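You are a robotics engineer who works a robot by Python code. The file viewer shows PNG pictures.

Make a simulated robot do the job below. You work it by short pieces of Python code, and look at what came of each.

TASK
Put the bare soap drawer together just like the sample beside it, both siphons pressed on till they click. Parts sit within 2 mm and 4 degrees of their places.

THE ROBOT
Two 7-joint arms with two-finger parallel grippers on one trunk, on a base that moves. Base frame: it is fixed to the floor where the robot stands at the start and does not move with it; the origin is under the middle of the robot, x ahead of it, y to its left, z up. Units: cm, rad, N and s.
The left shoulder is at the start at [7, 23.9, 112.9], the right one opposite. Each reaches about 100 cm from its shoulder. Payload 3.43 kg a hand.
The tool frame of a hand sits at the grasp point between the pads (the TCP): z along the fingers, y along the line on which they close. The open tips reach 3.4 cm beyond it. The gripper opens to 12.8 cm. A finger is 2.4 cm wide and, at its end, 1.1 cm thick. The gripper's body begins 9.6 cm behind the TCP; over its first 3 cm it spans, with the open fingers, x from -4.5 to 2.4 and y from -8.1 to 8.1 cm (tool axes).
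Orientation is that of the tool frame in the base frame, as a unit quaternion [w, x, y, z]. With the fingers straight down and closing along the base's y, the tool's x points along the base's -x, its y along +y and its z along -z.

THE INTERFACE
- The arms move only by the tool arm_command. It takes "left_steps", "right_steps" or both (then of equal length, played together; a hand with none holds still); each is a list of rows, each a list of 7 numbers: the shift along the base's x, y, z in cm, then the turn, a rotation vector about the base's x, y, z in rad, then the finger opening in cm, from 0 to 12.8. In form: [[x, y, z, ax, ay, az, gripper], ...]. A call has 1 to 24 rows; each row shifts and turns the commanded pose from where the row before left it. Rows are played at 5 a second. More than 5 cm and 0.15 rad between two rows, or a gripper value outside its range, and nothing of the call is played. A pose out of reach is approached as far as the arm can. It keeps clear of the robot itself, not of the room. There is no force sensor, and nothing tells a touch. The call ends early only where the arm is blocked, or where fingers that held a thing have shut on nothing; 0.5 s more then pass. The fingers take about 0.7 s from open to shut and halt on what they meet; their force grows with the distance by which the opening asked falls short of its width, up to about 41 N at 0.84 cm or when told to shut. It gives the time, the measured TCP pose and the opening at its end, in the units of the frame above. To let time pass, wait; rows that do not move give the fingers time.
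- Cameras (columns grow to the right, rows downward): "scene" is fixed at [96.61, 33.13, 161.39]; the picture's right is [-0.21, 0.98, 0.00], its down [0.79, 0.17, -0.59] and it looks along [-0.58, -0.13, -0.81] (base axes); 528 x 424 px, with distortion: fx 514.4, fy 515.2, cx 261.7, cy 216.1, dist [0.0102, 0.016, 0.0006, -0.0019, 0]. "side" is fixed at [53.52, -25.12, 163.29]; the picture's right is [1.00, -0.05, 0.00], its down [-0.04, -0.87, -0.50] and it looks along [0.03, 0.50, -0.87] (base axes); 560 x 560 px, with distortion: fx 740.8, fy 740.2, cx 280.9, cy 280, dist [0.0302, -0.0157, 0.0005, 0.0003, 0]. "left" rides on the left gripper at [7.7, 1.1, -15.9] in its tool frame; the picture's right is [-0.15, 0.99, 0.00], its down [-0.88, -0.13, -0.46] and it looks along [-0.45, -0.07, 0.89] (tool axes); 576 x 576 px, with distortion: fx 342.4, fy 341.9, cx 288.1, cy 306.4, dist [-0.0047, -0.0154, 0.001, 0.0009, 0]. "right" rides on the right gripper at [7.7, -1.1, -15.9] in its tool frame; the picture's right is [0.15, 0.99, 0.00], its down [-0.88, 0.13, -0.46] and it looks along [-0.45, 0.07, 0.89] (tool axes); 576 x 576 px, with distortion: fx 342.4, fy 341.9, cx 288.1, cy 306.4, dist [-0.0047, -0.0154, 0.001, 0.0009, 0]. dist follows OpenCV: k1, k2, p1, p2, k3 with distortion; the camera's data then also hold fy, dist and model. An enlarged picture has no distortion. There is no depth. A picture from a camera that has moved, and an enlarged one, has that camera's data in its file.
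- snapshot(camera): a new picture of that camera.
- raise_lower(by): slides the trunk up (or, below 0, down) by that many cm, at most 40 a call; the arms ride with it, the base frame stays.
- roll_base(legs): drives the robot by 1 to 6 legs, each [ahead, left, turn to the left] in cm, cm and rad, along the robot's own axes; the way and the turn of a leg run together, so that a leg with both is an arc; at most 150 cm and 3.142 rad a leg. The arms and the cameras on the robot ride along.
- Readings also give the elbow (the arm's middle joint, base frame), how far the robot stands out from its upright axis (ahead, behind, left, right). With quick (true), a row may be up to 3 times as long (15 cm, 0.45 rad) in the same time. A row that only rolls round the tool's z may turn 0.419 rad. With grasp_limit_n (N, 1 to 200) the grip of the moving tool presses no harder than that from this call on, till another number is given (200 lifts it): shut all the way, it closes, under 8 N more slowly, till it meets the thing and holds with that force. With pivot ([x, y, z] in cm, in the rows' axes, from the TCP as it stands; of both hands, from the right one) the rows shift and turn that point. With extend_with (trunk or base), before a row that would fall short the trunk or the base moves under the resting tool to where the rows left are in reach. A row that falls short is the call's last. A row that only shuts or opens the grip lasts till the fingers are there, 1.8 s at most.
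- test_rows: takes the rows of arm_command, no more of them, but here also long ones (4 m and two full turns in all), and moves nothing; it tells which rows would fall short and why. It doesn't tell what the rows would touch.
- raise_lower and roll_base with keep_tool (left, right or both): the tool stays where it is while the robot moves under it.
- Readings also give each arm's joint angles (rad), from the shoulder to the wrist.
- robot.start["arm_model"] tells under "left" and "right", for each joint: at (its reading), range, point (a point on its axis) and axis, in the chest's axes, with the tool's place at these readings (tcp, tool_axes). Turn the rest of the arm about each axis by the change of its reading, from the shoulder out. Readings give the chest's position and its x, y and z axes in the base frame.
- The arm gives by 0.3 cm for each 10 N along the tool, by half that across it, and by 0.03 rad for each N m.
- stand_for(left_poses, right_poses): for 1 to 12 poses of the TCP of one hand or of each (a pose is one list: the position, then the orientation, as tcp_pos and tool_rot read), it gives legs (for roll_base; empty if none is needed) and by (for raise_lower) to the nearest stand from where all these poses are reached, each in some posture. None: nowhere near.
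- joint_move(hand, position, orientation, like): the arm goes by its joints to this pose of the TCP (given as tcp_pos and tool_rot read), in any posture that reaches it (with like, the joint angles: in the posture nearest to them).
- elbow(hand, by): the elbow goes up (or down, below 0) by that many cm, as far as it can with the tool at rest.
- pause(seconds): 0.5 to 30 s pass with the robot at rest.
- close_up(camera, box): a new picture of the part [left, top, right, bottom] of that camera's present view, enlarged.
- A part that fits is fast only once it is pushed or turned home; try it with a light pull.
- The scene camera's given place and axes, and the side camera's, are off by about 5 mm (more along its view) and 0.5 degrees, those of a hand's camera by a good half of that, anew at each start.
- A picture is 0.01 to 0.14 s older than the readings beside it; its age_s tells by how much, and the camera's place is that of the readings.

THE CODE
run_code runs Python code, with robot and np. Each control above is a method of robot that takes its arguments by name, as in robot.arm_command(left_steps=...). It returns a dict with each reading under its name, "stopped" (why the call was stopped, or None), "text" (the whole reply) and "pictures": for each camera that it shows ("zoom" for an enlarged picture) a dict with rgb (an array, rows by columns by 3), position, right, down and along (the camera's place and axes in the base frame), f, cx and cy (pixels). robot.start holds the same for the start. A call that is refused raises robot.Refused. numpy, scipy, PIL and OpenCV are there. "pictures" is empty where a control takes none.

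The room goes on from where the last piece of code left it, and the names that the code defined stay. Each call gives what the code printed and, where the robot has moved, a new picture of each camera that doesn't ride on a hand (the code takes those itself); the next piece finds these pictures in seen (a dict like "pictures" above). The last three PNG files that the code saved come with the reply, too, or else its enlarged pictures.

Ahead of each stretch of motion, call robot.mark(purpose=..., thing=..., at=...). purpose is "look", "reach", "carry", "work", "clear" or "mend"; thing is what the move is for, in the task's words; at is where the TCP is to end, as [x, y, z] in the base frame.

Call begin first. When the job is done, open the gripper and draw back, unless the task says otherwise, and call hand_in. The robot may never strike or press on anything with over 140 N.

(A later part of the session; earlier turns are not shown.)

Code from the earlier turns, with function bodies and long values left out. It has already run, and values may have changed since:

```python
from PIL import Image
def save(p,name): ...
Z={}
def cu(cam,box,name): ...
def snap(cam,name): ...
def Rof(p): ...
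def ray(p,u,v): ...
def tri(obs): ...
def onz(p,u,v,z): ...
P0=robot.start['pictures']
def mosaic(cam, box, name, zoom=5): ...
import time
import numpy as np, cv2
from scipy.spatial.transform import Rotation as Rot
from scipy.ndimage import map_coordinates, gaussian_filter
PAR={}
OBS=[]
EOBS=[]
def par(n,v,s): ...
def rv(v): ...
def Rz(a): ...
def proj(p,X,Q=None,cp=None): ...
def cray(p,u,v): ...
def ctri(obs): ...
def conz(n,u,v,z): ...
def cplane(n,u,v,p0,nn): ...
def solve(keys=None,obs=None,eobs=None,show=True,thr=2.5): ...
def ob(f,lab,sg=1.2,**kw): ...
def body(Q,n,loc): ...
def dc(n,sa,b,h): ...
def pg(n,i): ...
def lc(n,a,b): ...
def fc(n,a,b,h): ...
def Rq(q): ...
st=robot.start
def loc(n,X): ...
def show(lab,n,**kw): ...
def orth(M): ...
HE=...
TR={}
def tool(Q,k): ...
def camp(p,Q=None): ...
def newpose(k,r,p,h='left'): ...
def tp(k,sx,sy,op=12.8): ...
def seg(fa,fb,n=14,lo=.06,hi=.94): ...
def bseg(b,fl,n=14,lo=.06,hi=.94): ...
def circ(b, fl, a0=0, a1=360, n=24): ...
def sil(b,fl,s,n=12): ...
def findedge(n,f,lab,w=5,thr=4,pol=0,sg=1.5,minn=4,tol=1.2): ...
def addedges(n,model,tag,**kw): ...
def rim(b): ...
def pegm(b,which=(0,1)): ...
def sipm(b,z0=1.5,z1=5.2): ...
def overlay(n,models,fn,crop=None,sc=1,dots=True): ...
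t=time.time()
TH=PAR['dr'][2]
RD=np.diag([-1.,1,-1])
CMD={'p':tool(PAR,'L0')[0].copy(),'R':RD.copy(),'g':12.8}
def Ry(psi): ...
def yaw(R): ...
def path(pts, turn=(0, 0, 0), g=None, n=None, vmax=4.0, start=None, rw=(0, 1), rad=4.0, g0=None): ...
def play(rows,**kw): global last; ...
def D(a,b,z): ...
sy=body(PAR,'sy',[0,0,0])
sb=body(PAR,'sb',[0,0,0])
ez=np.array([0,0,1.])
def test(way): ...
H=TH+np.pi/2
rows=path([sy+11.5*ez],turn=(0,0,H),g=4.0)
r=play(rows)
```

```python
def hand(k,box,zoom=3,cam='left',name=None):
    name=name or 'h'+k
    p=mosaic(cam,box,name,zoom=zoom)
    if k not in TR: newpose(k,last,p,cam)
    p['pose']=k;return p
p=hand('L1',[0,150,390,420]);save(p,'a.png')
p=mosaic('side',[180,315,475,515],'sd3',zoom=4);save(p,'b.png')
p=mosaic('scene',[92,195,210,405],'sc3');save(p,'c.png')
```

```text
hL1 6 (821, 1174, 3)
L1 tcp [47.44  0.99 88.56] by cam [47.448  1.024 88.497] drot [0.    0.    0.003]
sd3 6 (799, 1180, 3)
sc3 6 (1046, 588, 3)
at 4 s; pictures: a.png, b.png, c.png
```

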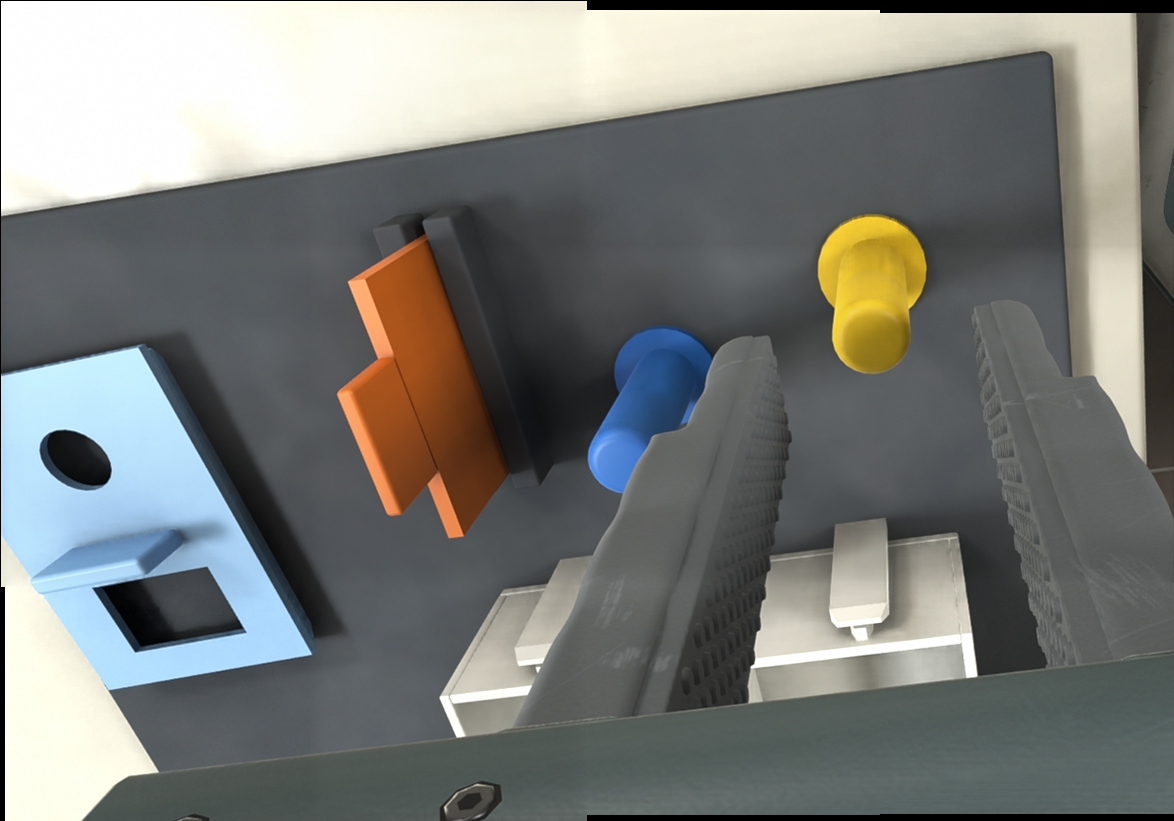

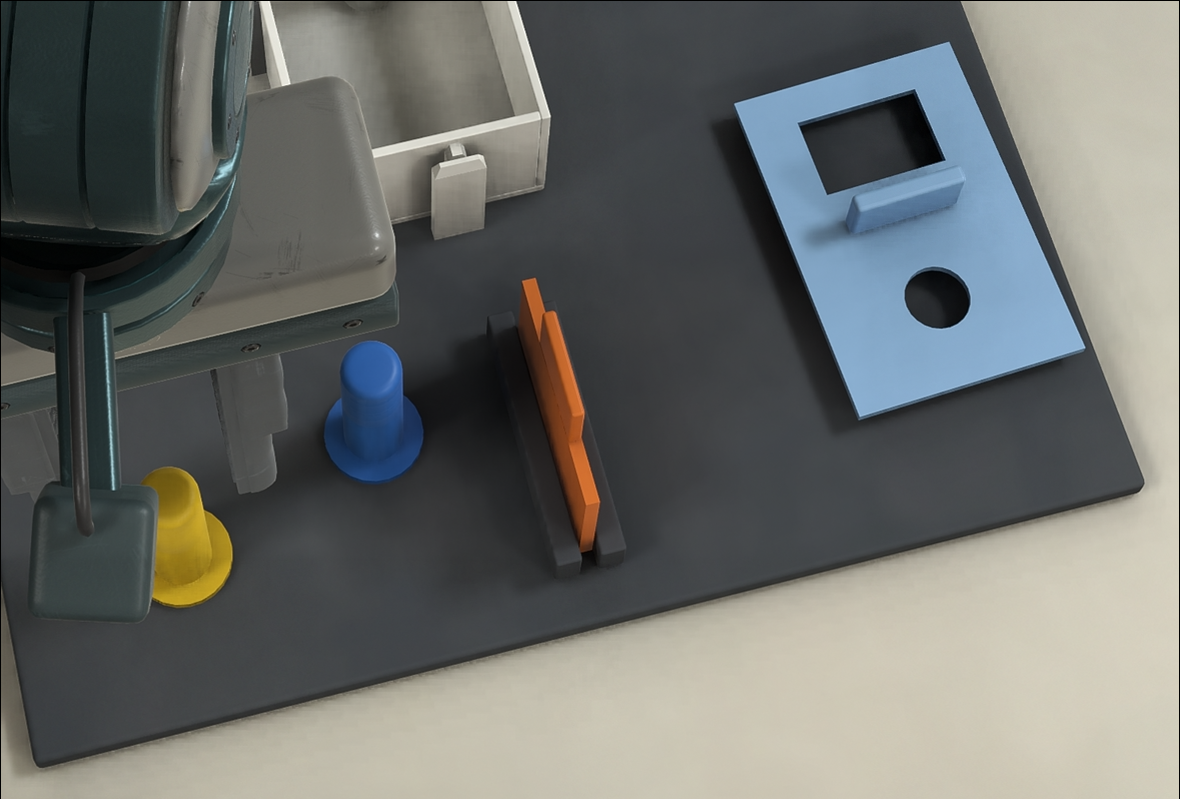

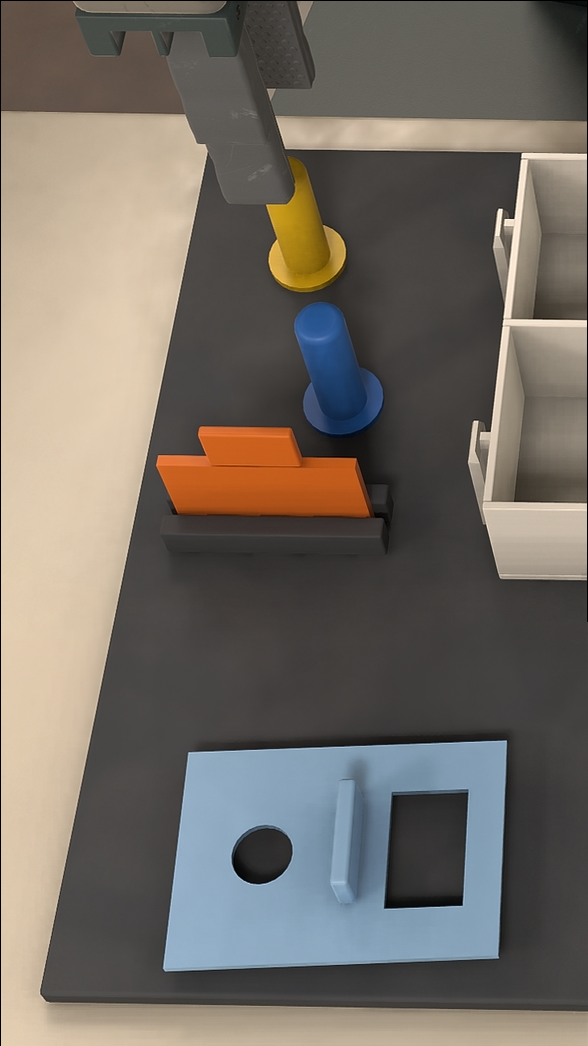

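```python
x,e=ctri([('sd3',372,364),('sc3',319,320),('hL1',618,468)]);print(x,e)
par('sb2',[x[0],x[1],0],[5,5,.001])
ob(dc('dr',-1,0,1),'FL',sg=2,hL1=(973,633));ob(dc('dr',1,0,1),'FR',sg=2,hL1=(440,696));ob(dc('dr',-1,0,0),'FLb',sg=2,hL1=(958,533));ob(dc('dr',1,0,0),'FRb',sg=2,hL1=(502,590))
ob(lc('lid',1,-1),'lA',sg=2,hL1=(310,656));ob(lc('lid',-1,-1),'lB',sg=2,hL1=(109,689));ob(lc('lid',1,1),'lD',sg=2,hL1=(138,349))
ob(lambda Q:body(Q,'sy',[0,0,Q['sh'][0]]),'sy',sg=2,hL1=(871,342))
ob(tp('L1',1,-1,4.03),'t',sg=3,hL1=(771,337));ob(tp('L1',-1,-1,4.03),'t',sg=3,hL1=(791,437));ob(tp('L1',1,1,4.03),'t',sg=3,hL1=(973,307))
x=D(5.54,-8.18,0);par('dv',[x[0],x[1],TH+np.pi/2],[5,5,1]);par('vd',[3.5,.2,4.9,1.6,7.0],.5)
def vc(n,a,b): return lambda Q: body(Q,n,[a*Q['vd'][0],b*Q['vd'][1],Q['vd'][2]])
ob(vc('dv',-1,1),'v',sd1=(583,505),sc1=(158,356),r1=(108,524),hL1=(365,279))
ob(vc('dv',-1,-1),'v',sd1=(599,502),sc1=(156,365),r1=(108,532),hL1=(348,282))
ob(vc('dv',1,1),'v',sd1=(522,281),sc1=(357,359),r1=(290,517),hL1=(463,536))
ob(vc('dv',1,-1),'v',sd1=(536,278),sc1=(356,368),r1=(290,525),hL1=(449,538))
solve(show=[])
def lidm(b):
    M=[]
    for i in range(4):
        def g(Q,i=i):
            a,c,h=Q['ld'];C=[(-a,-c,h),(a,-c,h),(a,c,h),(-a,c,h)];return C[i],C[(i+1)%4]
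        M.append(('e%d'%i,bseg(b,g,n=20)))
    return M
for it in range(2):
    addedges('hL1',[m for m in rim('dr') if m[0] in('o0','L0','F0')],'dr',w=3,thr=5)
    addedges('hL1',sipm('sy'),'sy',w=5 if it==0 else 3)
    for n in ['sd3','sc3','hL1']: addedges(n,sipm('sb2'),'sb2',w=5 if it==0 else 3,minn=6)
    solve(show=it==1)
overlay('hL1',rim('dr')+sipm('sy')+sipm('sb2')+lidm('lid'),'a.png')
t,R=tool(PAR,'L1');print(t,(body(PAR,'sy',[0,0,4.5])-t)@R, body(PAR,'sy',[0,0,4.5])-t)
```

```text
[53.569  4.567 82.802] [0.05, 0.01, 0.05]
  edge sd0 dr:L3 1.08 0.36
rms 0.3217535997990801
  big l1 RLb [-2.991 -0.628]
  edge sd0 dr:L3 1.04 0.36
rms 0.32228660950626725
cam_scene [-0.2427 -0.1128 -0.2235  0.0003  0.0036 -0.0005] +- [0.124 0.116 0.156 0.001 0.001 0.001]
cam_side [-0.0101 -0.0667 -0.1064 -0.0014 -0.0074 -0.0014] +- [0.104 0.096 0.154 0.001 0.001 0.001]
cam_left [-0.1202  0.2704 -0.1448  0.002   0.0014 -0.0021] +- [0.041 0.054 0.096 0.002 0.002 0.002]
cam_right [-0.2112 -0.2776 -0.1489 -0.0019  0.0006  0.0019] +- [0.05  0.057 0.109 0.002 0.002 0.002]
mat [76.9286] +- [0.11]
dr [51.8807 10.8486  0.1964] +- [0.047 0.044 0.001]
sa [40.3487 51.2182 -1.375 ] +- [0.071 0.078 0.002]
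dd [ 7.487  21.9716  5.3163] +- [0.013 0.036 0.018]
peg [ 3.6626  8.1453 18.9875  4.2497] +- [0.009 0.017 0.032 0.021]
fr [37.8853 40.4629 -1.3757] +- [0.063 0.066 0.002]
fd [8.5949 1.7957 6.8346] +- [0.021 0.018 0.029]
lid [70.2988 10.2558  3.392 ] +- [0.061 0.056 0.002]
ld [3.6635 5.4218 0.7896] +- [0.014 0.015 0.031]
sy [47.6437  1.063  -0.    ] +- [0.05  0.049 0.001]
sb [47.2049  6.1886 -0.    ] +- [0.048 0.046 0.001]
sh [5.8642 5.7877] +- [0.076 0.084]
tip [1.1432 6.4336 3.4203] +- [0.016 0.024 0.074]
L0 [-0.0077 -0.0281  0.0554  0.0001  0.0017  0.0002] +- [0.06  0.064 0.05  0.001 0.002 0.001]
R0 [ 0.0013  0.0602 -0.002   0.0011 -0.0009  0.0001] +- [0.056 0.054 0.06  0.002 0.002 0.002]
wl [ 0.2846 10.9845] +- [0.003 0.019]
pr [0.3817 0.5   ] +- [0.005 0.2  ]
sd [0.9045 1.4775 0.1883] +- [0.004 0.006 0.042]
L1 [ 0.0064 -0.0268 -0.0589  0.0006  0.0003  0.0002] +- [0.051 0.052 0.052 0.002 0.002 0.001]
sb2 [53.4864  4.5226 -0.    ] +- [0.05  0.048 0.001]
dv [58.8927  3.958   1.7629] +- [0.053 0.05  0.003]
vd [3.4792 0.2015 4.7959 1.6    7.    ] +- [0.011 0.01  0.029 0.5   0.5  ]
  big l1 RLb [-2.991 -0.63 ]
  edge sd0 dr:L3 1.04 0.36
rms 0.32216981401603795
[47.45   0.98  88.469] [-0.012 -0.175  7.042] [ 0.193  0.083 -7.041]
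at 4 s; pictures: a.png
```

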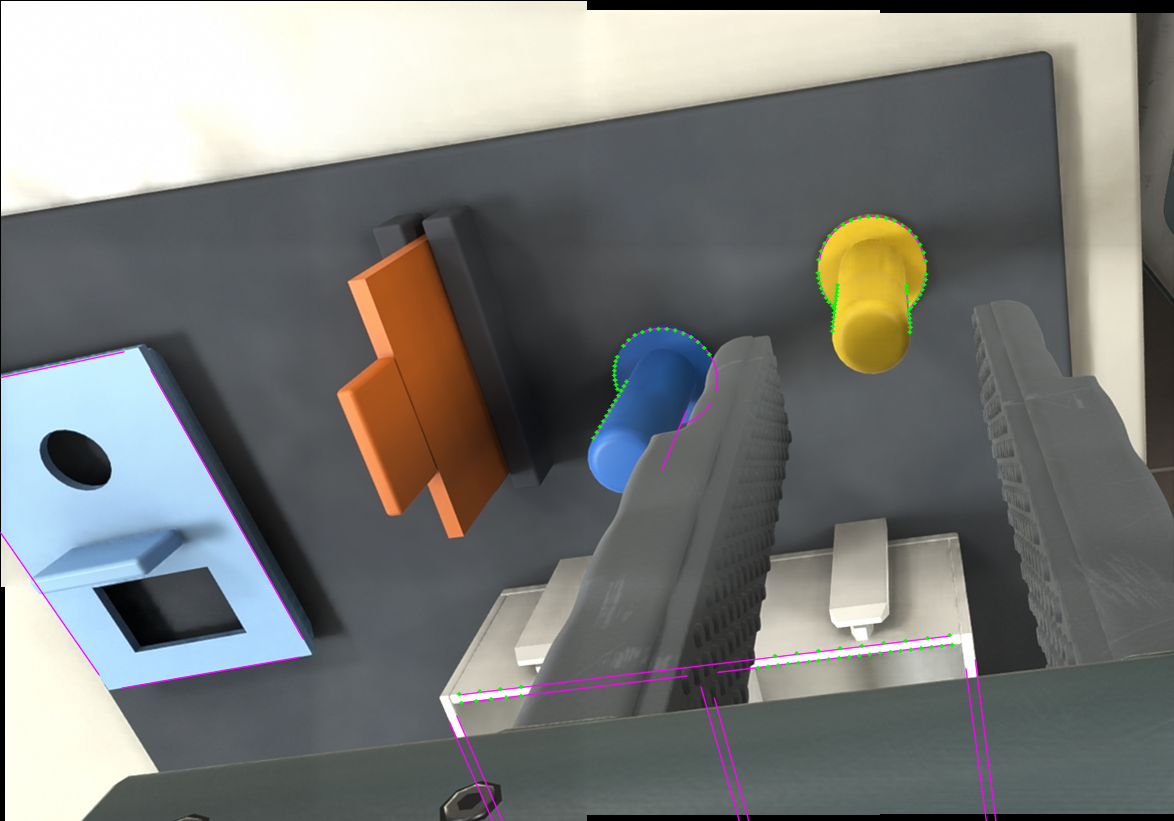

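```python
def fixrot(R,psi): return Rot.from_matrix(Ry(psi)@R.T).as_rotvec()
TH=PAR['dr'][2];H=TH+np.pi/2
t,R=tool(PAR,'L1');goal=body(PAR,'sy',[0,0,6.4])
play(path([CMD['p']+goal-t],turn=fixrot(R,H),n=5))
p=hand('L2',[130,190,390,400]);print(goal)
def look(k,n,bodies,free=(),its=(8,3),show=True):
    for w in its:
        for tag,M,kw in bodies: addedges(n,M,tag,w=w,**kw)
        solve(keys=[k]+list(free),obs=[o for o in OBS if o[0]==n],eobs=[e for e in EOBS if e[0]==n],show=show and w==its[-1])
overlay('hL2',rim('dr')+sipm('sy')+sipm('sb2'),'a.png')
```

```text
t 5.7 stopped None cmd [47.855  1.103 83.168] meas [47.65, 1.08, 83.52] d [-0.205 -0.023  0.352] drot [-0.002  0.003  0.004] open 4.03
hL2 4 (630, 780, 3)
L2 tcp [47.65  1.08 83.52] by cam [47.742  1.015 83.52 ] drot [ 0.002 -0.002  0.003]
[47.644  1.063 83.329]
at 6 s; pictures: scene, side, a.png
```

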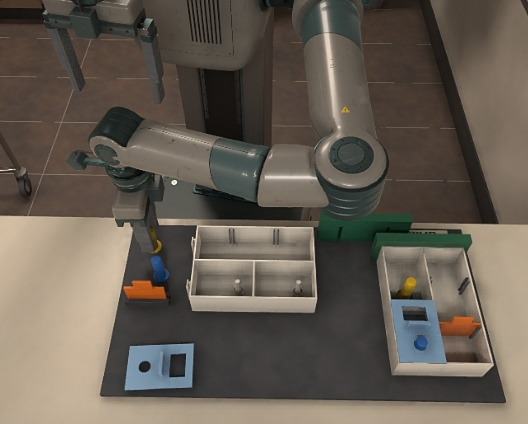

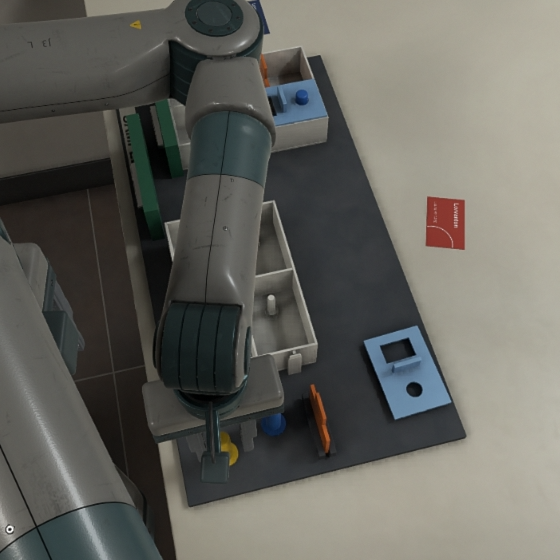

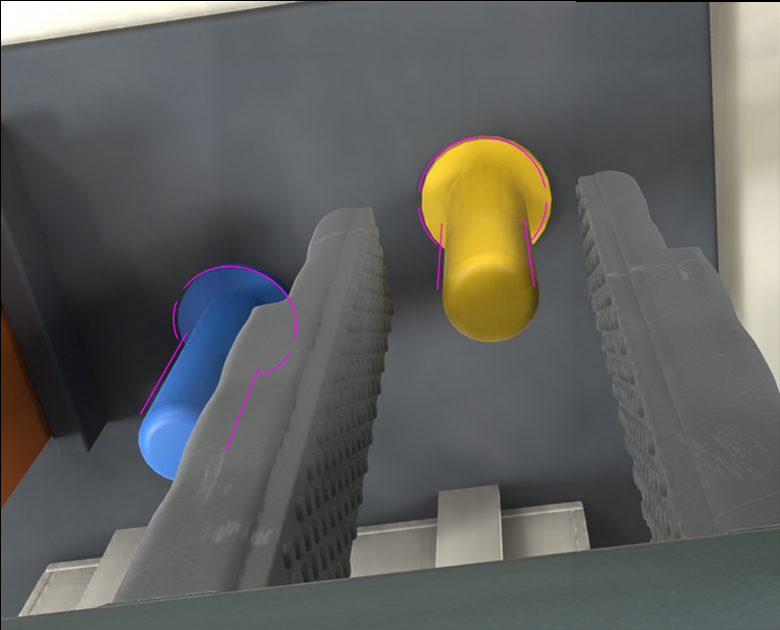

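```python
ob(dc('dr',-1,0,0),'FLb',sg=2,hL2=(582,501));ob(dc('dr',1,0,0),'FRb',sg=2,hL2=(47,564))
look('L2','hL2',[('sy',sipm('sy'),{}),('sb2',[m for m in sipm('sb2')],{'minn':7})])
t,R=tool(PAR,'L2');print(t,(body(PAR,'sy',[0,0,4.5])-t)@R,fixrot(R,H))
play([[0,0,0,0,0,0,0.]],grasp_limit_n=38)
off=CMD['p']-t;L=t[2]-PAR['mat'][0];print('L',L,off)
pgF=lambda z:D(PAR['peg'][0],PAR['peg'][1],z);pgR=lambda z:D(PAR['peg'][0],PAR['peg'][2],z)
at=lambda x:[round(float(v),1) for v in x]
if 1.3<last['left_opening']<2.0:
    robot.mark(purpose='carry',thing='yellow siphon',at=at(pgF(L+1.1)))
    play(path([CMD['p']+7.6*ez,pgF(L+7.6)+off,pgF(L+5.3)+off],vmax=3.2,rad=[3.5,2.2]))
    p=hand('L3',[60,0,560,420],zoom=3);overlay('hL3',rim('dr')+pegm('dr'),'a.png')
```

```text
edge hL2 sb2:fb -1.27 0.57
rms 0.46108518891542594
L2 [ 0.0889 -0.0373 -0.0016  0.0008 -0.0009 -0.0003] +- [0.008 0.016 0.034 0.002 0.001 0.001]
rms 0.40025683258206773
[47.785  1.01  83.518] [-0.091  0.116  2.09 ] [ 0.006 -0.005 -0.007]
t 6.3 stopped None cmd [47.855  1.103 83.168] meas [47.66, 1.06, 83.52] d [-0.195 -0.043  0.352] drot [-0.002  0.003  0.004] open 1.71
L 6.5897430931438095 [ 0.071  0.093 -0.35 ]
t 9.9 stopped None cmd [53.954 19.645 88.468] meas [53.73, 19.56, 88.52] d [-0.224 -0.085  0.052] drot [-0.002  0.003  0.004] open 1.71
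hL3 9 (1275, 1531, 3)
L3 tcp [53.73 19.56 88.52] by cam [53.833 19.572 88.669] drot [ 0.002 -0.     0.001]
at 10 s; pictures: scene, side, a.png
```

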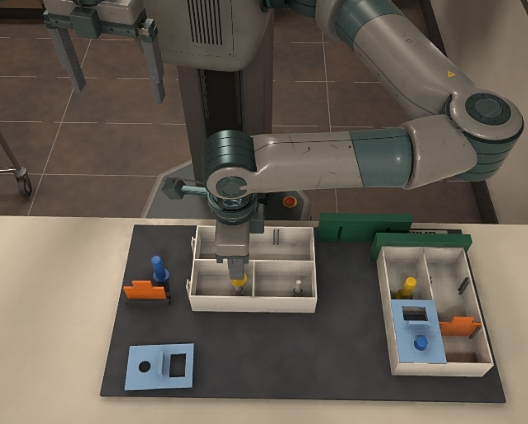

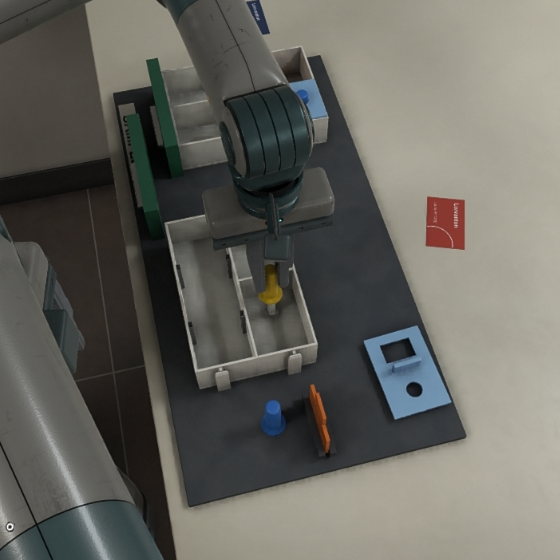

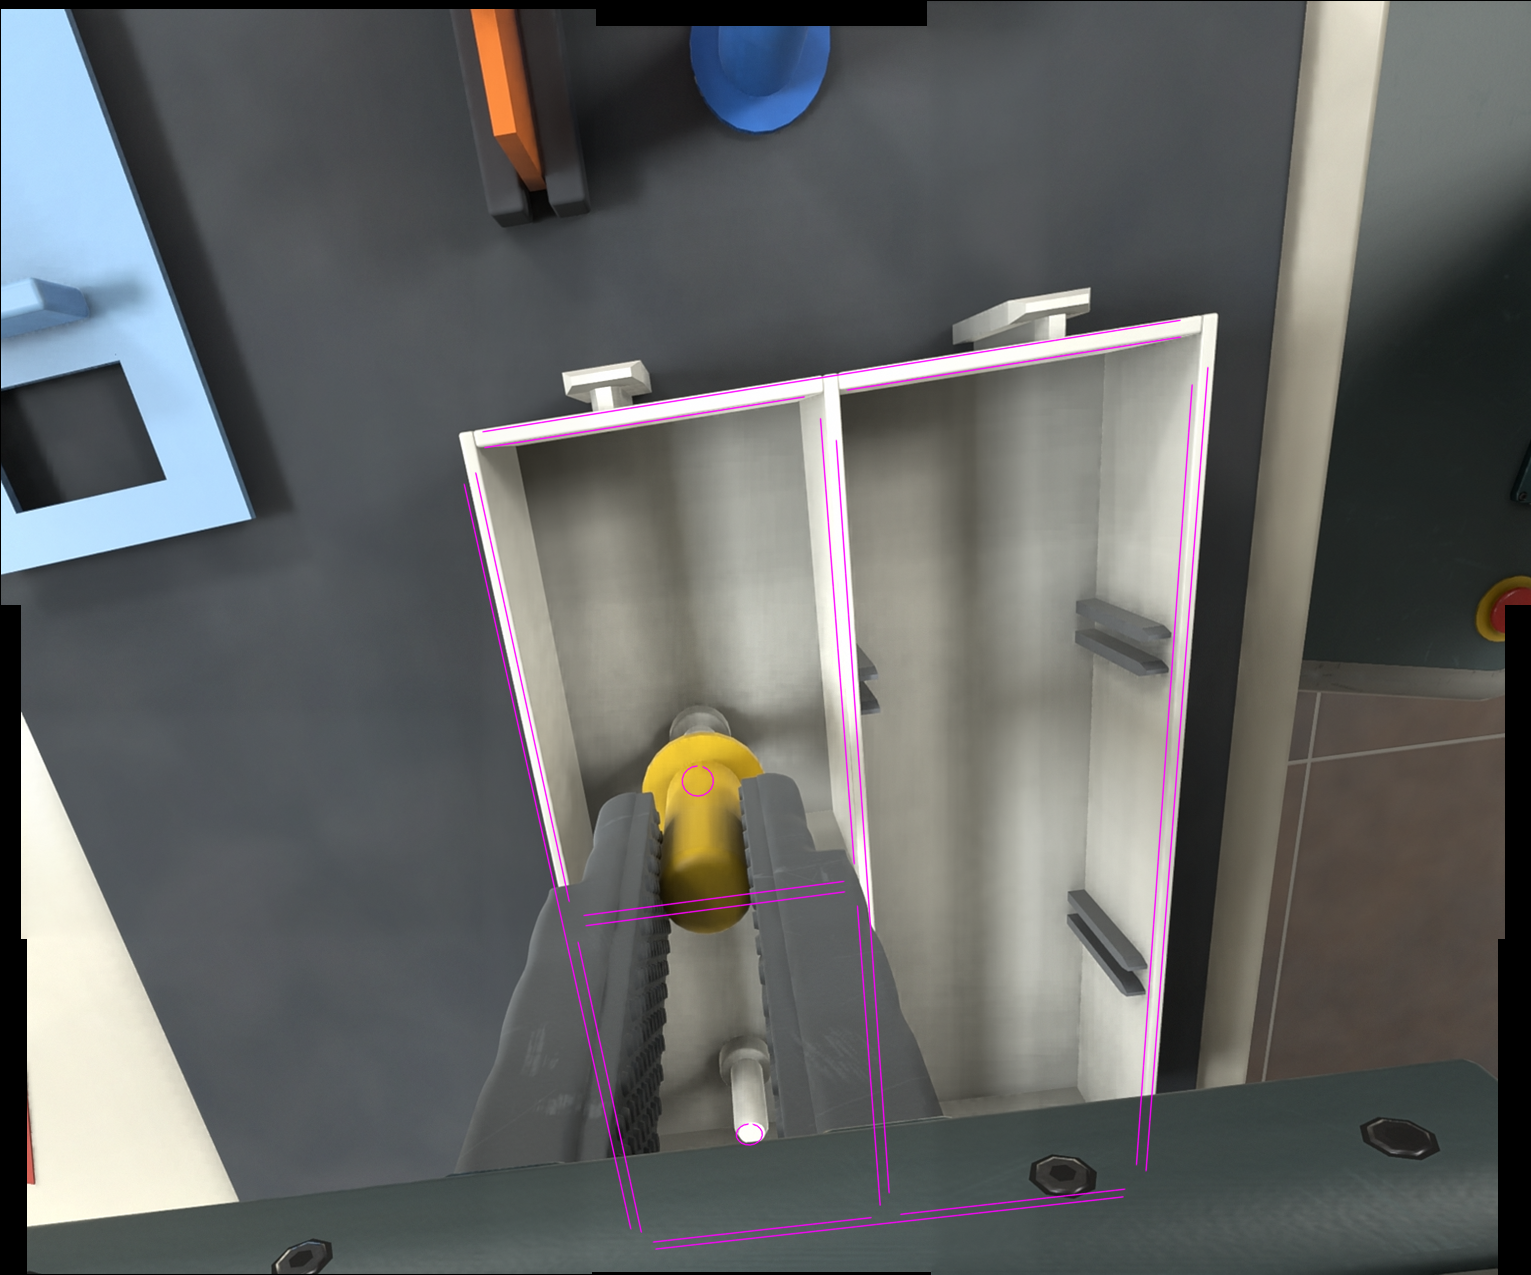

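```python
ob(dc('dr',-1,0,1),'FL',sg=2,hL3=(1218,313));ob(dc('dr',1,0,1),'FR',sg=2,hL3=(459,435));ob(lc('lid',1,-1),'lA',sg=2,hL3=(251,518))
ob(vc('dv',1,1),'v',sg=2,hL3=(515,133));ob(vc('dv',1,-1),'v',sg=2,hL3=(494,136))
sel=lambda M,s:[m for m in M if m[0] in s.split()]
look('L3','hL3',[('dr',sel(rim('dr'),'o0 o1 o3 L0 L1 F0 F1'),dict(thr=6,minn=6))],its=(7,3))
def pixof(cam,X):
    p=dict(P0[cam]);p['cam']=cam;return proj(p,X)[0]
def fixedzoom(cam,X,name,zoom=6):
    u,v=pixof(cam,X);W,Hh={'scene':(528,424),'side':(560,560)}[cam];w=W/zoom/2;h=Hh/zoom/2
    p=robot.close_up(camera=cam,box=[int(u-w),int(v-h),int(u-w)+int(2*w),int(v-h)+int(2*h)])['pictures']['zoom'];p['cam']=cam;Z[name]=p;return p
t,R=tool(PAR,'L3');x=t+R@[-.09,0,L]
par('hy',[*x,0,0,0],[.5,.5,.3,.001,.02,.02])
fixedzoom('side',pgF(5),'sd4');fixedzoom('scene',pgF(5),'sc4')
YEL=np.array([.5,.3,-.8])
def heldsip(b,k,ns,col):
    for w in (6,3):
        for n in ns:
            addedges(n,sipm(b,0.6,2.6 if Z[n]['cam']!='scene' else 1.5)[0 if Z[n]['cam']=='side' else 2:] if Z[n]['cam']!='side' else sipm(b,2.4,3.2),b,w=w,pol=col,thr=4,minn=6)
        solve(keys=[b],obs=[],eobs=[e for e in EOBS if e[5].startswith(b+':')],show=w==3)
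for n in ['sd4','sc4']:
    es=[findedge(n,m[1],m[0],w=3,pol=m[2],thr=6,minn=5) for m in rim('dr')];cp=camp(Z[n])
    print(n,[(e[5],round(float(np.sum((proj(Z[n],e[1](PAR,cp[0]))-e[2])*e[3],1).mean()),2)) for e in es if e])
heldsip('hy','L3',['sd4','sc4','hL3'],YEL)
solve(show=['cam_left','mat','dr','dd','peg','L3','hy','sd'])
print('siphon bottom in drawer',loc('dr',PAR['hy'][:3]),PAR['peg'])
t,R=tool(PAR,'L3');print('in tool',(PAR['hy'][:3]-t)@R,fixrot(R,H))
M=rim('dr')+pegm('dr')+sipm('hy')+[('c',circ('dr',lambda Q:(Q['peg'][0],Q['peg'][1],.3,.85)))]
overlay('hL3',M,'a.png',crop=(560,660,860,960),sc=2);overlay('sd4',M,'b.png',crop=(130,130,430,430),sc=2);overlay('sc4',M,'c.png',crop=(110,60,410,360),sc=2)
```

```text
edge hL3 dr:o0 -2.12 0.16
  edge hL3 dr:L0 1.89 0.16
  edge hL3 dr:F0 2.12 0.05
rms 0.9672343878398567
L3 [ 0.103  -0.012  -0.0455  0.001   0.0006  0.0032] +- [0.014 0.014 0.019 0.002 0.002 0.001]
  edge hL3 dr:o0 -2.48 0.15
  edge hL3 dr:L0 1.11 0.24
  edge hL3 dr:F0 1.61 0.1
rms 0.8787301490634046
sd4 [('o1', 0.03), ('L1', -0.69), ('F1', -0.72), ('F2', 0.07), ('F3', -0.19), ('R0', -0.14), ('R3', -0.12)]
sc4 [('o1', -0.33), ('L0', -0.16), ('L1', -0.02), ('F1', 0.16), ('F2', -0.13), ('F3', 0.27), ('R0', -0.59), ('R1', 0.35), ('R3', 0.06)]
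  edge sd4 hy:ft1 -1.1 0.49
  edge sc4 hy:ft1 -1.73 0.22
  edge hL3 hy:fb -1.49 0.43
rms 0.7036964967980699
hy [53.8151 19.6763 81.8495  0.      0.0067  0.0004] +- [0.009 0.014 0.025 0.001 0.017 0.017]
  edge sd4 hy:ft1 -1.12 0.5
  edge sc4 hy:ft1 -1.69 0.24
  edge hL3 hy:fb -1.46 0.45
rms 0.6934665157503334
cam_left [-0.1271  0.2554 -0.1687  0.0011  0.0015 -0.0027] +- [0.035 0.05  0.09  0.002 0.001 0.001]
mat [76.9606] +- [0.097]
dr [51.8435 10.8518  0.1962] +- [0.036 0.036 0.001]
dd [ 7.4868 21.9649  5.3121] +- [0.011 0.033 0.017]
peg [ 3.661   8.1408 18.9785  4.2462] +- [0.009 0.016 0.03  0.02 ]
L3 [ 0.0525  0.0116 -0.0192  0.0004 -0.0002  0.0024] +- [0.038 0.038 0.04  0.002 0.002 0.001]
hy [53.7771 19.679  81.8913  0.      0.0093  0.0011] +- [0.038 0.04  0.097 0.001 0.017 0.017]
sd [0.9048 1.4833 0.1651] +- [0.003 0.005 0.036]
  big l1 RLb [-3.012 -0.755]
  edge sd0 dr:L3 0.95 0.38
  edge hL3 dr:o0 -2.19 0.15
  edge hL3 dr:L0 1.41 0.2
  edge hL3 dr:F0 1.83 0.08
  edge sd4 hy:ft1 -0.99 0.52
  edge sc4 hy:ft1 -1.46 0.29
  edge hL3 hy:fb -1.02 0.44
rms 0.3801249000336048
siphon bottom in drawer [3.617 8.281 4.931] [ 3.661  8.141 18.978  4.246]
in tool [-0.145 -0.012  6.683] [ 0.006 -0.006 -0.009]
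at 10 s; pictures: a.png, b.png, c.png
```

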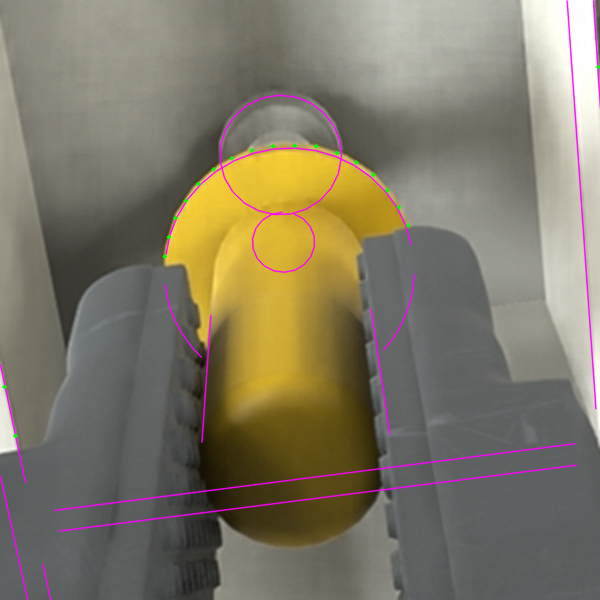

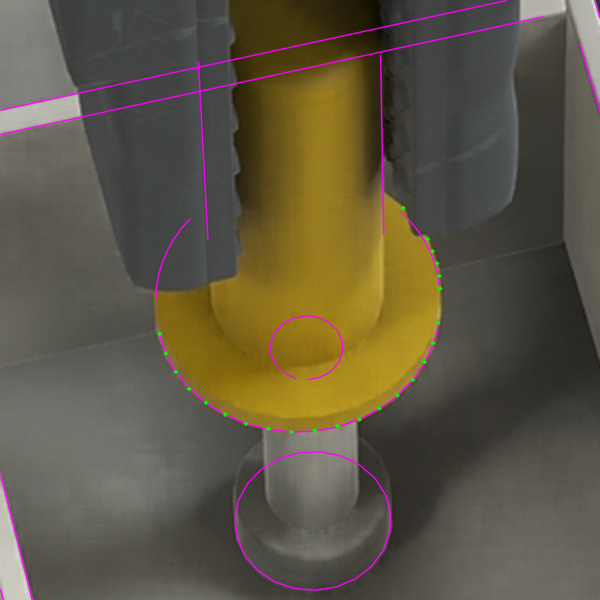

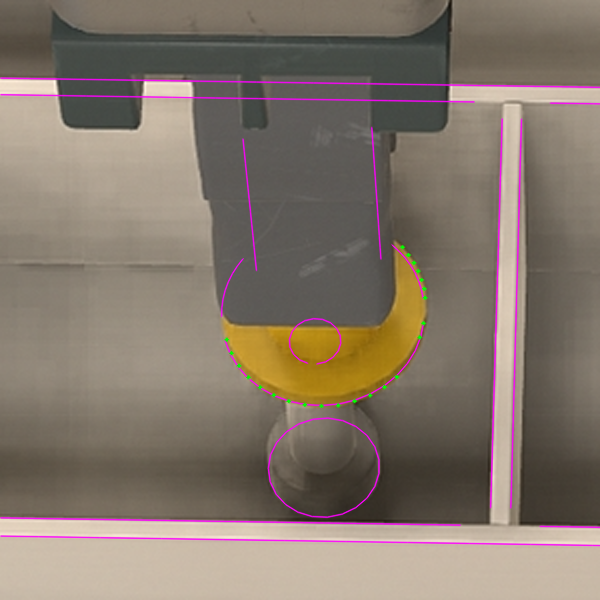

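```python
ea=Rz(TH)[:,0];eb=Rz(TH)[:,1]
def row(d,g=0.,turn=(0,0,0)): return [*map(float,d),*map(float,turn),float(g)]
c=0.044*ea-0.13*eb
play([row(c-0.15*ez),row(-0.25*ez),row(-0.35*ez),row(-0.45*ez),row(-0.45*ez),row(-0.35*ez)])
def checksip(k,b,inhand,peg,col,box=(200,90,480,380)):
    p=hand(k,list(box));n='h'+k
    look(k,n,[('dr',sel(rim('dr'),'o1 o3 L1 F1 R1 o0 L0 F0')+[('c',circ('dr',lambda Q:(Q['peg'][0],Q['peg'][2],Q['peg'][3],Q['pr'][0])))][:0],dict(thr=6,minn=7))],its=(7,3),show=False)
    t,R=tool(PAR,k);x=t+R@inhand;par(b,[*x,0,0,0],[.5,.5,.5,.001,.02,.02])
    fixedzoom('side',peg(4),'sd'+k);fixedzoom('scene',peg(4),'sc'+k)
    for m in ['sd'+k,'sc'+k]:
        es=[findedge(m,q[1],q[0],w=5,pol=q[2],thr=6,minn=5) for q in rim('dr')];cp=camp(Z[m])
        print(m,[(e[5],round(float(np.sum((proj(Z[m],e[1](PAR,cp[0]))-e[2])*e[3],1).mean()),2)) for e in es if e])
    heldsip(b,k,['sd'+k,'sc'+k,n],col)
    print('tcp in drawer',loc('dr',t),'siphon bottom',loc('dr',PAR[b][:3]),'in tool',(PAR[b][:3]-t)@R)
    M=rim('dr')+sipm(b)
    overlay(n,M,'a.png');overlay('sd'+k,M,'b.png');overlay('sc'+k,M,'c.png')
checksip('L4','hy4',np.array([-.145,-.012,6.68]),pgF,YEL)
```

```text
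t 11.5 stopped None cmd [54.022 19.526 86.468] meas [53.88, 19.46, 86.81] d [-0.142 -0.066  0.342] drot [0.001 0.    0.004] open 1.71
hL4 4 (872, 843, 3)
L4 tcp [53.88 19.46 86.81] by cam [53.853 19.429 86.796] drot [ 0.    -0.001  0.004]
  edge hL4 dr:o0 -1.85 0.11
rms 0.6598144867245609
  edge hL4 dr:o0 -1.86 0.1
rms 0.6604742257609684
sdL4 [('o1', 0.55), ('L1', -0.76), ('F1', -0.48), ('F3', -0.38), ('R3', -0.43)]
scL4 [('o1', -0.24), ('L0', -0.35), ('L1', -0.04), ('F1', 0.14), ('F2', -0.12), ('F3', 0.15), ('R0', 4.22), ('R1', 0.28), ('R3', 0.19)]
  edge scL4 hy4:ft1 -1.3 0.34
rms 0.503848757309645
hy4 [53.8173 19.4934 80.0979  0.      0.0126  0.004 ] +- [0.009 0.014 0.028 0.001 0.017 0.017]
  edge scL4 hy4:ft1 -1.28 0.25
rms 0.4828336164137963
tcp in drawer [3.648 7.977 9.824] siphon bottom [3.621 8.091 3.137] in tool [-0.14  -0.004  6.686]
at 12 s; pictures: scene, side, a.png, b.png, c.png
```

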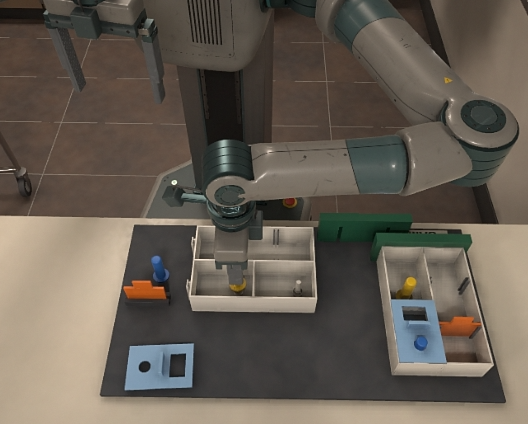

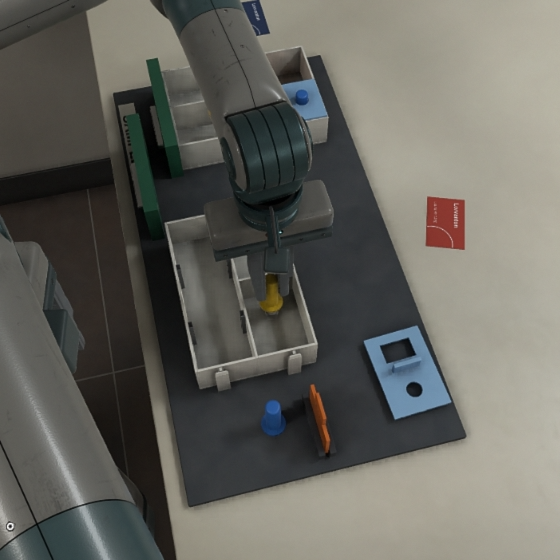

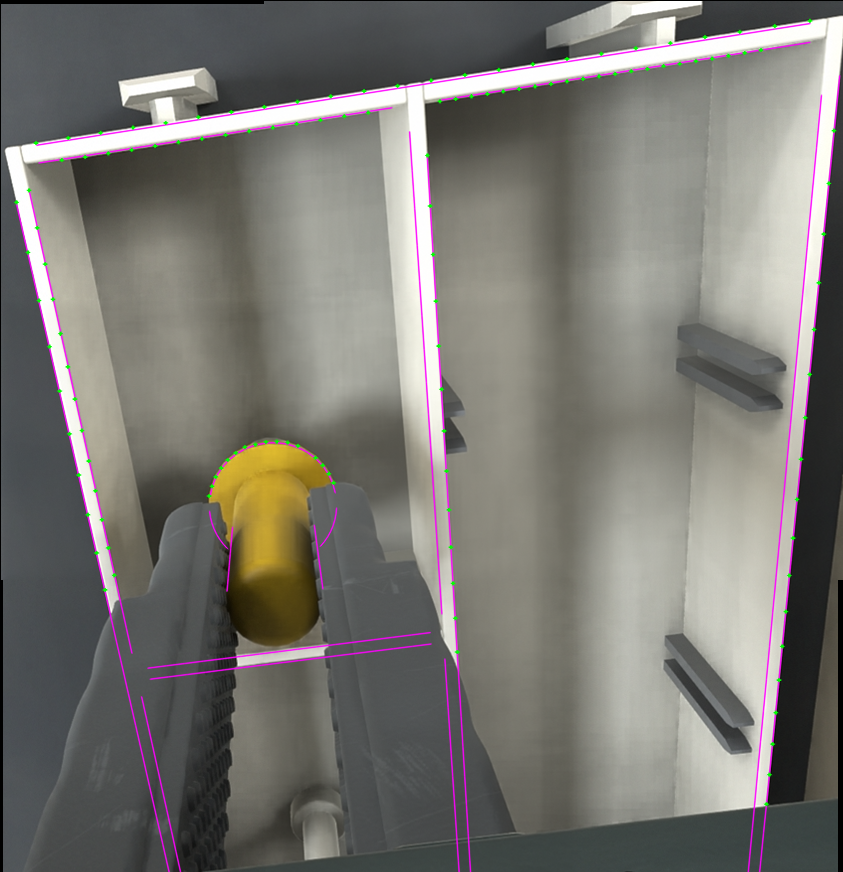

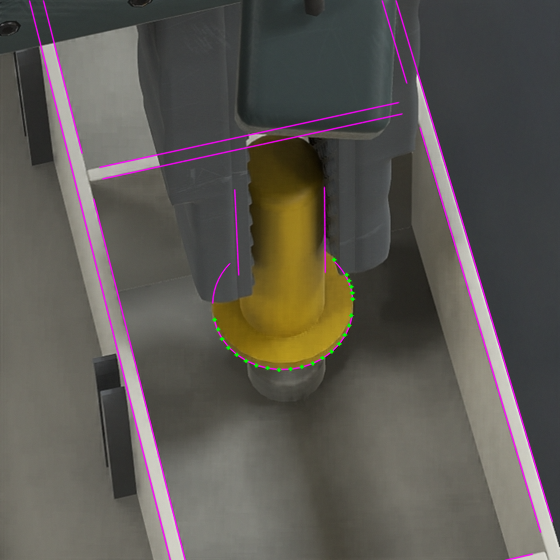

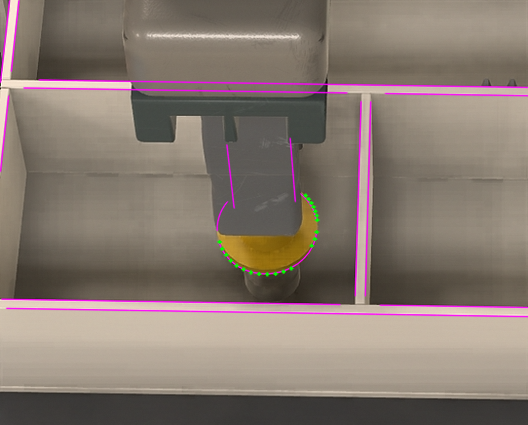

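```python
srim=sel(rim('sa'),'o1 o2 o3 L1 L2 L3 F1 F3 L0 F0')
for it in range(2):
    for n in ['sd2','sc2','l2']: addedges(n,srim,'sa',w=3,thr=6,minn=8)
    solve(keys=['sa'],obs=[o for o in OBS if o[4][0]=='s'],eobs=[e for e in EOBS if e[5].startswith('sa:')],show=it==1)
def dome(b):
    # far outline of the rounded top (fillet radius rf)
    an=np.radians(np.linspace(105,255,16))
    def f(Q,c):
        h,rf=Q['st'];r=Q['sd'][0];B=body(Q,b,[[0,0,h-rf],[1,0,h-rf],[0,1,h-rf]]);e1=B[1]-B[0];e2=B[2]-B[0];e3=np.cross(e1,e2);d=c-B[0]
        a=an+np.arctan2(d@e2,d@e1);u=np.cos(a)[:,None]*e1+np.sin(a)[:,None]*e2;C=B[0]+(r-rf)*u;v=c-C
        ph=np.arctan2(-np.sum(v*u,1),v@e3);return C+rf*(np.cos(ph)[:,None]*u+np.sin(ph)[:,None]*e3)
    return [('dome',f)]
par('st',[5.9,.35],[1,.2]);BLU=np.array([-.7,0,.7])
for w in (6,3):
    for n in ['sd1','sc1','r1','hL1','hL2']: addedges(n,dome('sy'),'syd',w=w,pol=YEL)
    solve(keys=['st'],obs=[],eobs=[e for e in EOBS if e[5].startswith('syd')],show=w==3)
for b,i,col in [('ssy',1,YEL),('ssb',2,BLU)]:
    par(b,[*body(PAR,'sa',[3.66,PAR['peg'][i],1.1]),0,0,0],[.5,.5,.5,.001,.002,.002])
    M=dome(b)+(sipm(b,3.5,5.3) if i==1 else sipm(b,4.6,5.4)[:2])
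    for w in (6,3):
        for n in ['sd2','sc2','l2']: addedges(n,M,b,w=w,pol=col,minn=6)
        solve(keys=[b],obs=[],eobs=[e for e in EOBS if e[5].startswith(b)],show=False)
    print(b,loc('sa',PAR[b][:3]))
overlay('l2',srim+dome('ssy')+sipm('ssy')+dome('ssb')+sipm('ssb'),'a.png')
```

```text
edge l2 sa:o1 -1.21 0.14
rms 0.36098505103920414
sa [40.3164 51.1898 -1.3747] +- [0.004 0.004 0.   ]
  edge l2 sa:o1 -1.21 0.14
rms 0.3604938566697053
rms 0.15930378848020868
st [5.8984 0.4918] +- [0.117 0.145]
rms 0.1684570638998662
rms 0.25528967935976876
rms 0.2617788942801582
ssy [3.68  8.123 1.277]
rms 0.4013603132186398
rms 0.42446204918720765
ssb [ 3.685 18.959  1.253]
at 12 s; pictures: a.png
```

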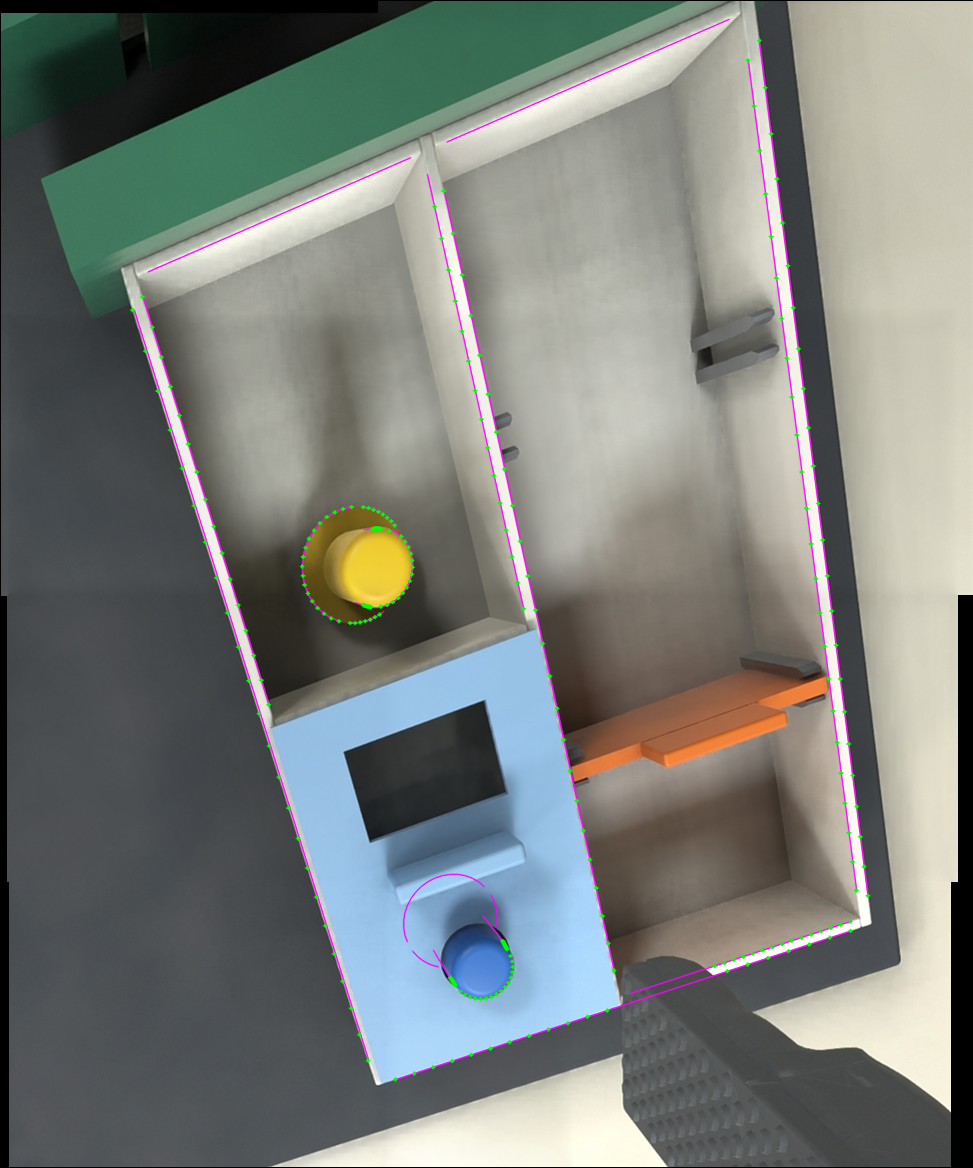

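```python
robot.mark(purpose='work',thing='yellow siphon',at=at(pgF(6.68+1.27)))
c=0.02*ea+0.03*eb
play([row(c-0.35*ez),row(-0.55*ez),row(-0.5*ez),row(-0.4*ez),row(-0.3*ez),row(-0.3*ez),row(-0.22*ez)])
checksip('L5','hy5',np.array([-.145,-.012,6.68]),pgF,YEL)
```

```text
t 13.3 stopped None cmd [54.036 19.559 83.848] meas [53.73, 19.42, 84.78] d [-0.306 -0.139  0.932] drot [ 0.001 -0.005  0.004] open 1.71
hL5 4 (872, 843, 3)
L5 tcp [53.73 19.42 84.78] by cam [53.736 19.512 84.611] drot [0.001 0.003 0.001]
  edge hL5 dr:F0 2.21 0.12
rms 0.8623175869017268
rms 0.34127162677000794
sdL5 [('o1', 3.14), ('L1', 1.84), ('F1', 2.29), ('F3', -3.24)]
scL5 [('o1', 1.33), ('L0', -1.1), ('L1', 1.36), ('F1', 1.84), ('F2', 0.95), ('F3', -1.65), ('R0', 3.25), ('R1', 1.52), ('R3', -1.1)]
rms 0.4439300989119835
hy5 [53.8318 19.5248 78.2971  0.      0.0021 -0.0158] +- [0.012 0.013 0.035 0.001 0.018 0.018]
rms 0.4583631443318486
tcp in drawer [3.661 8.053 7.758] siphon bottom [3.641 8.119 1.337] in tool [-0.088  0.019  6.422]
at 13 s; pictures: scene, side, a.png, b.png, c.png
```

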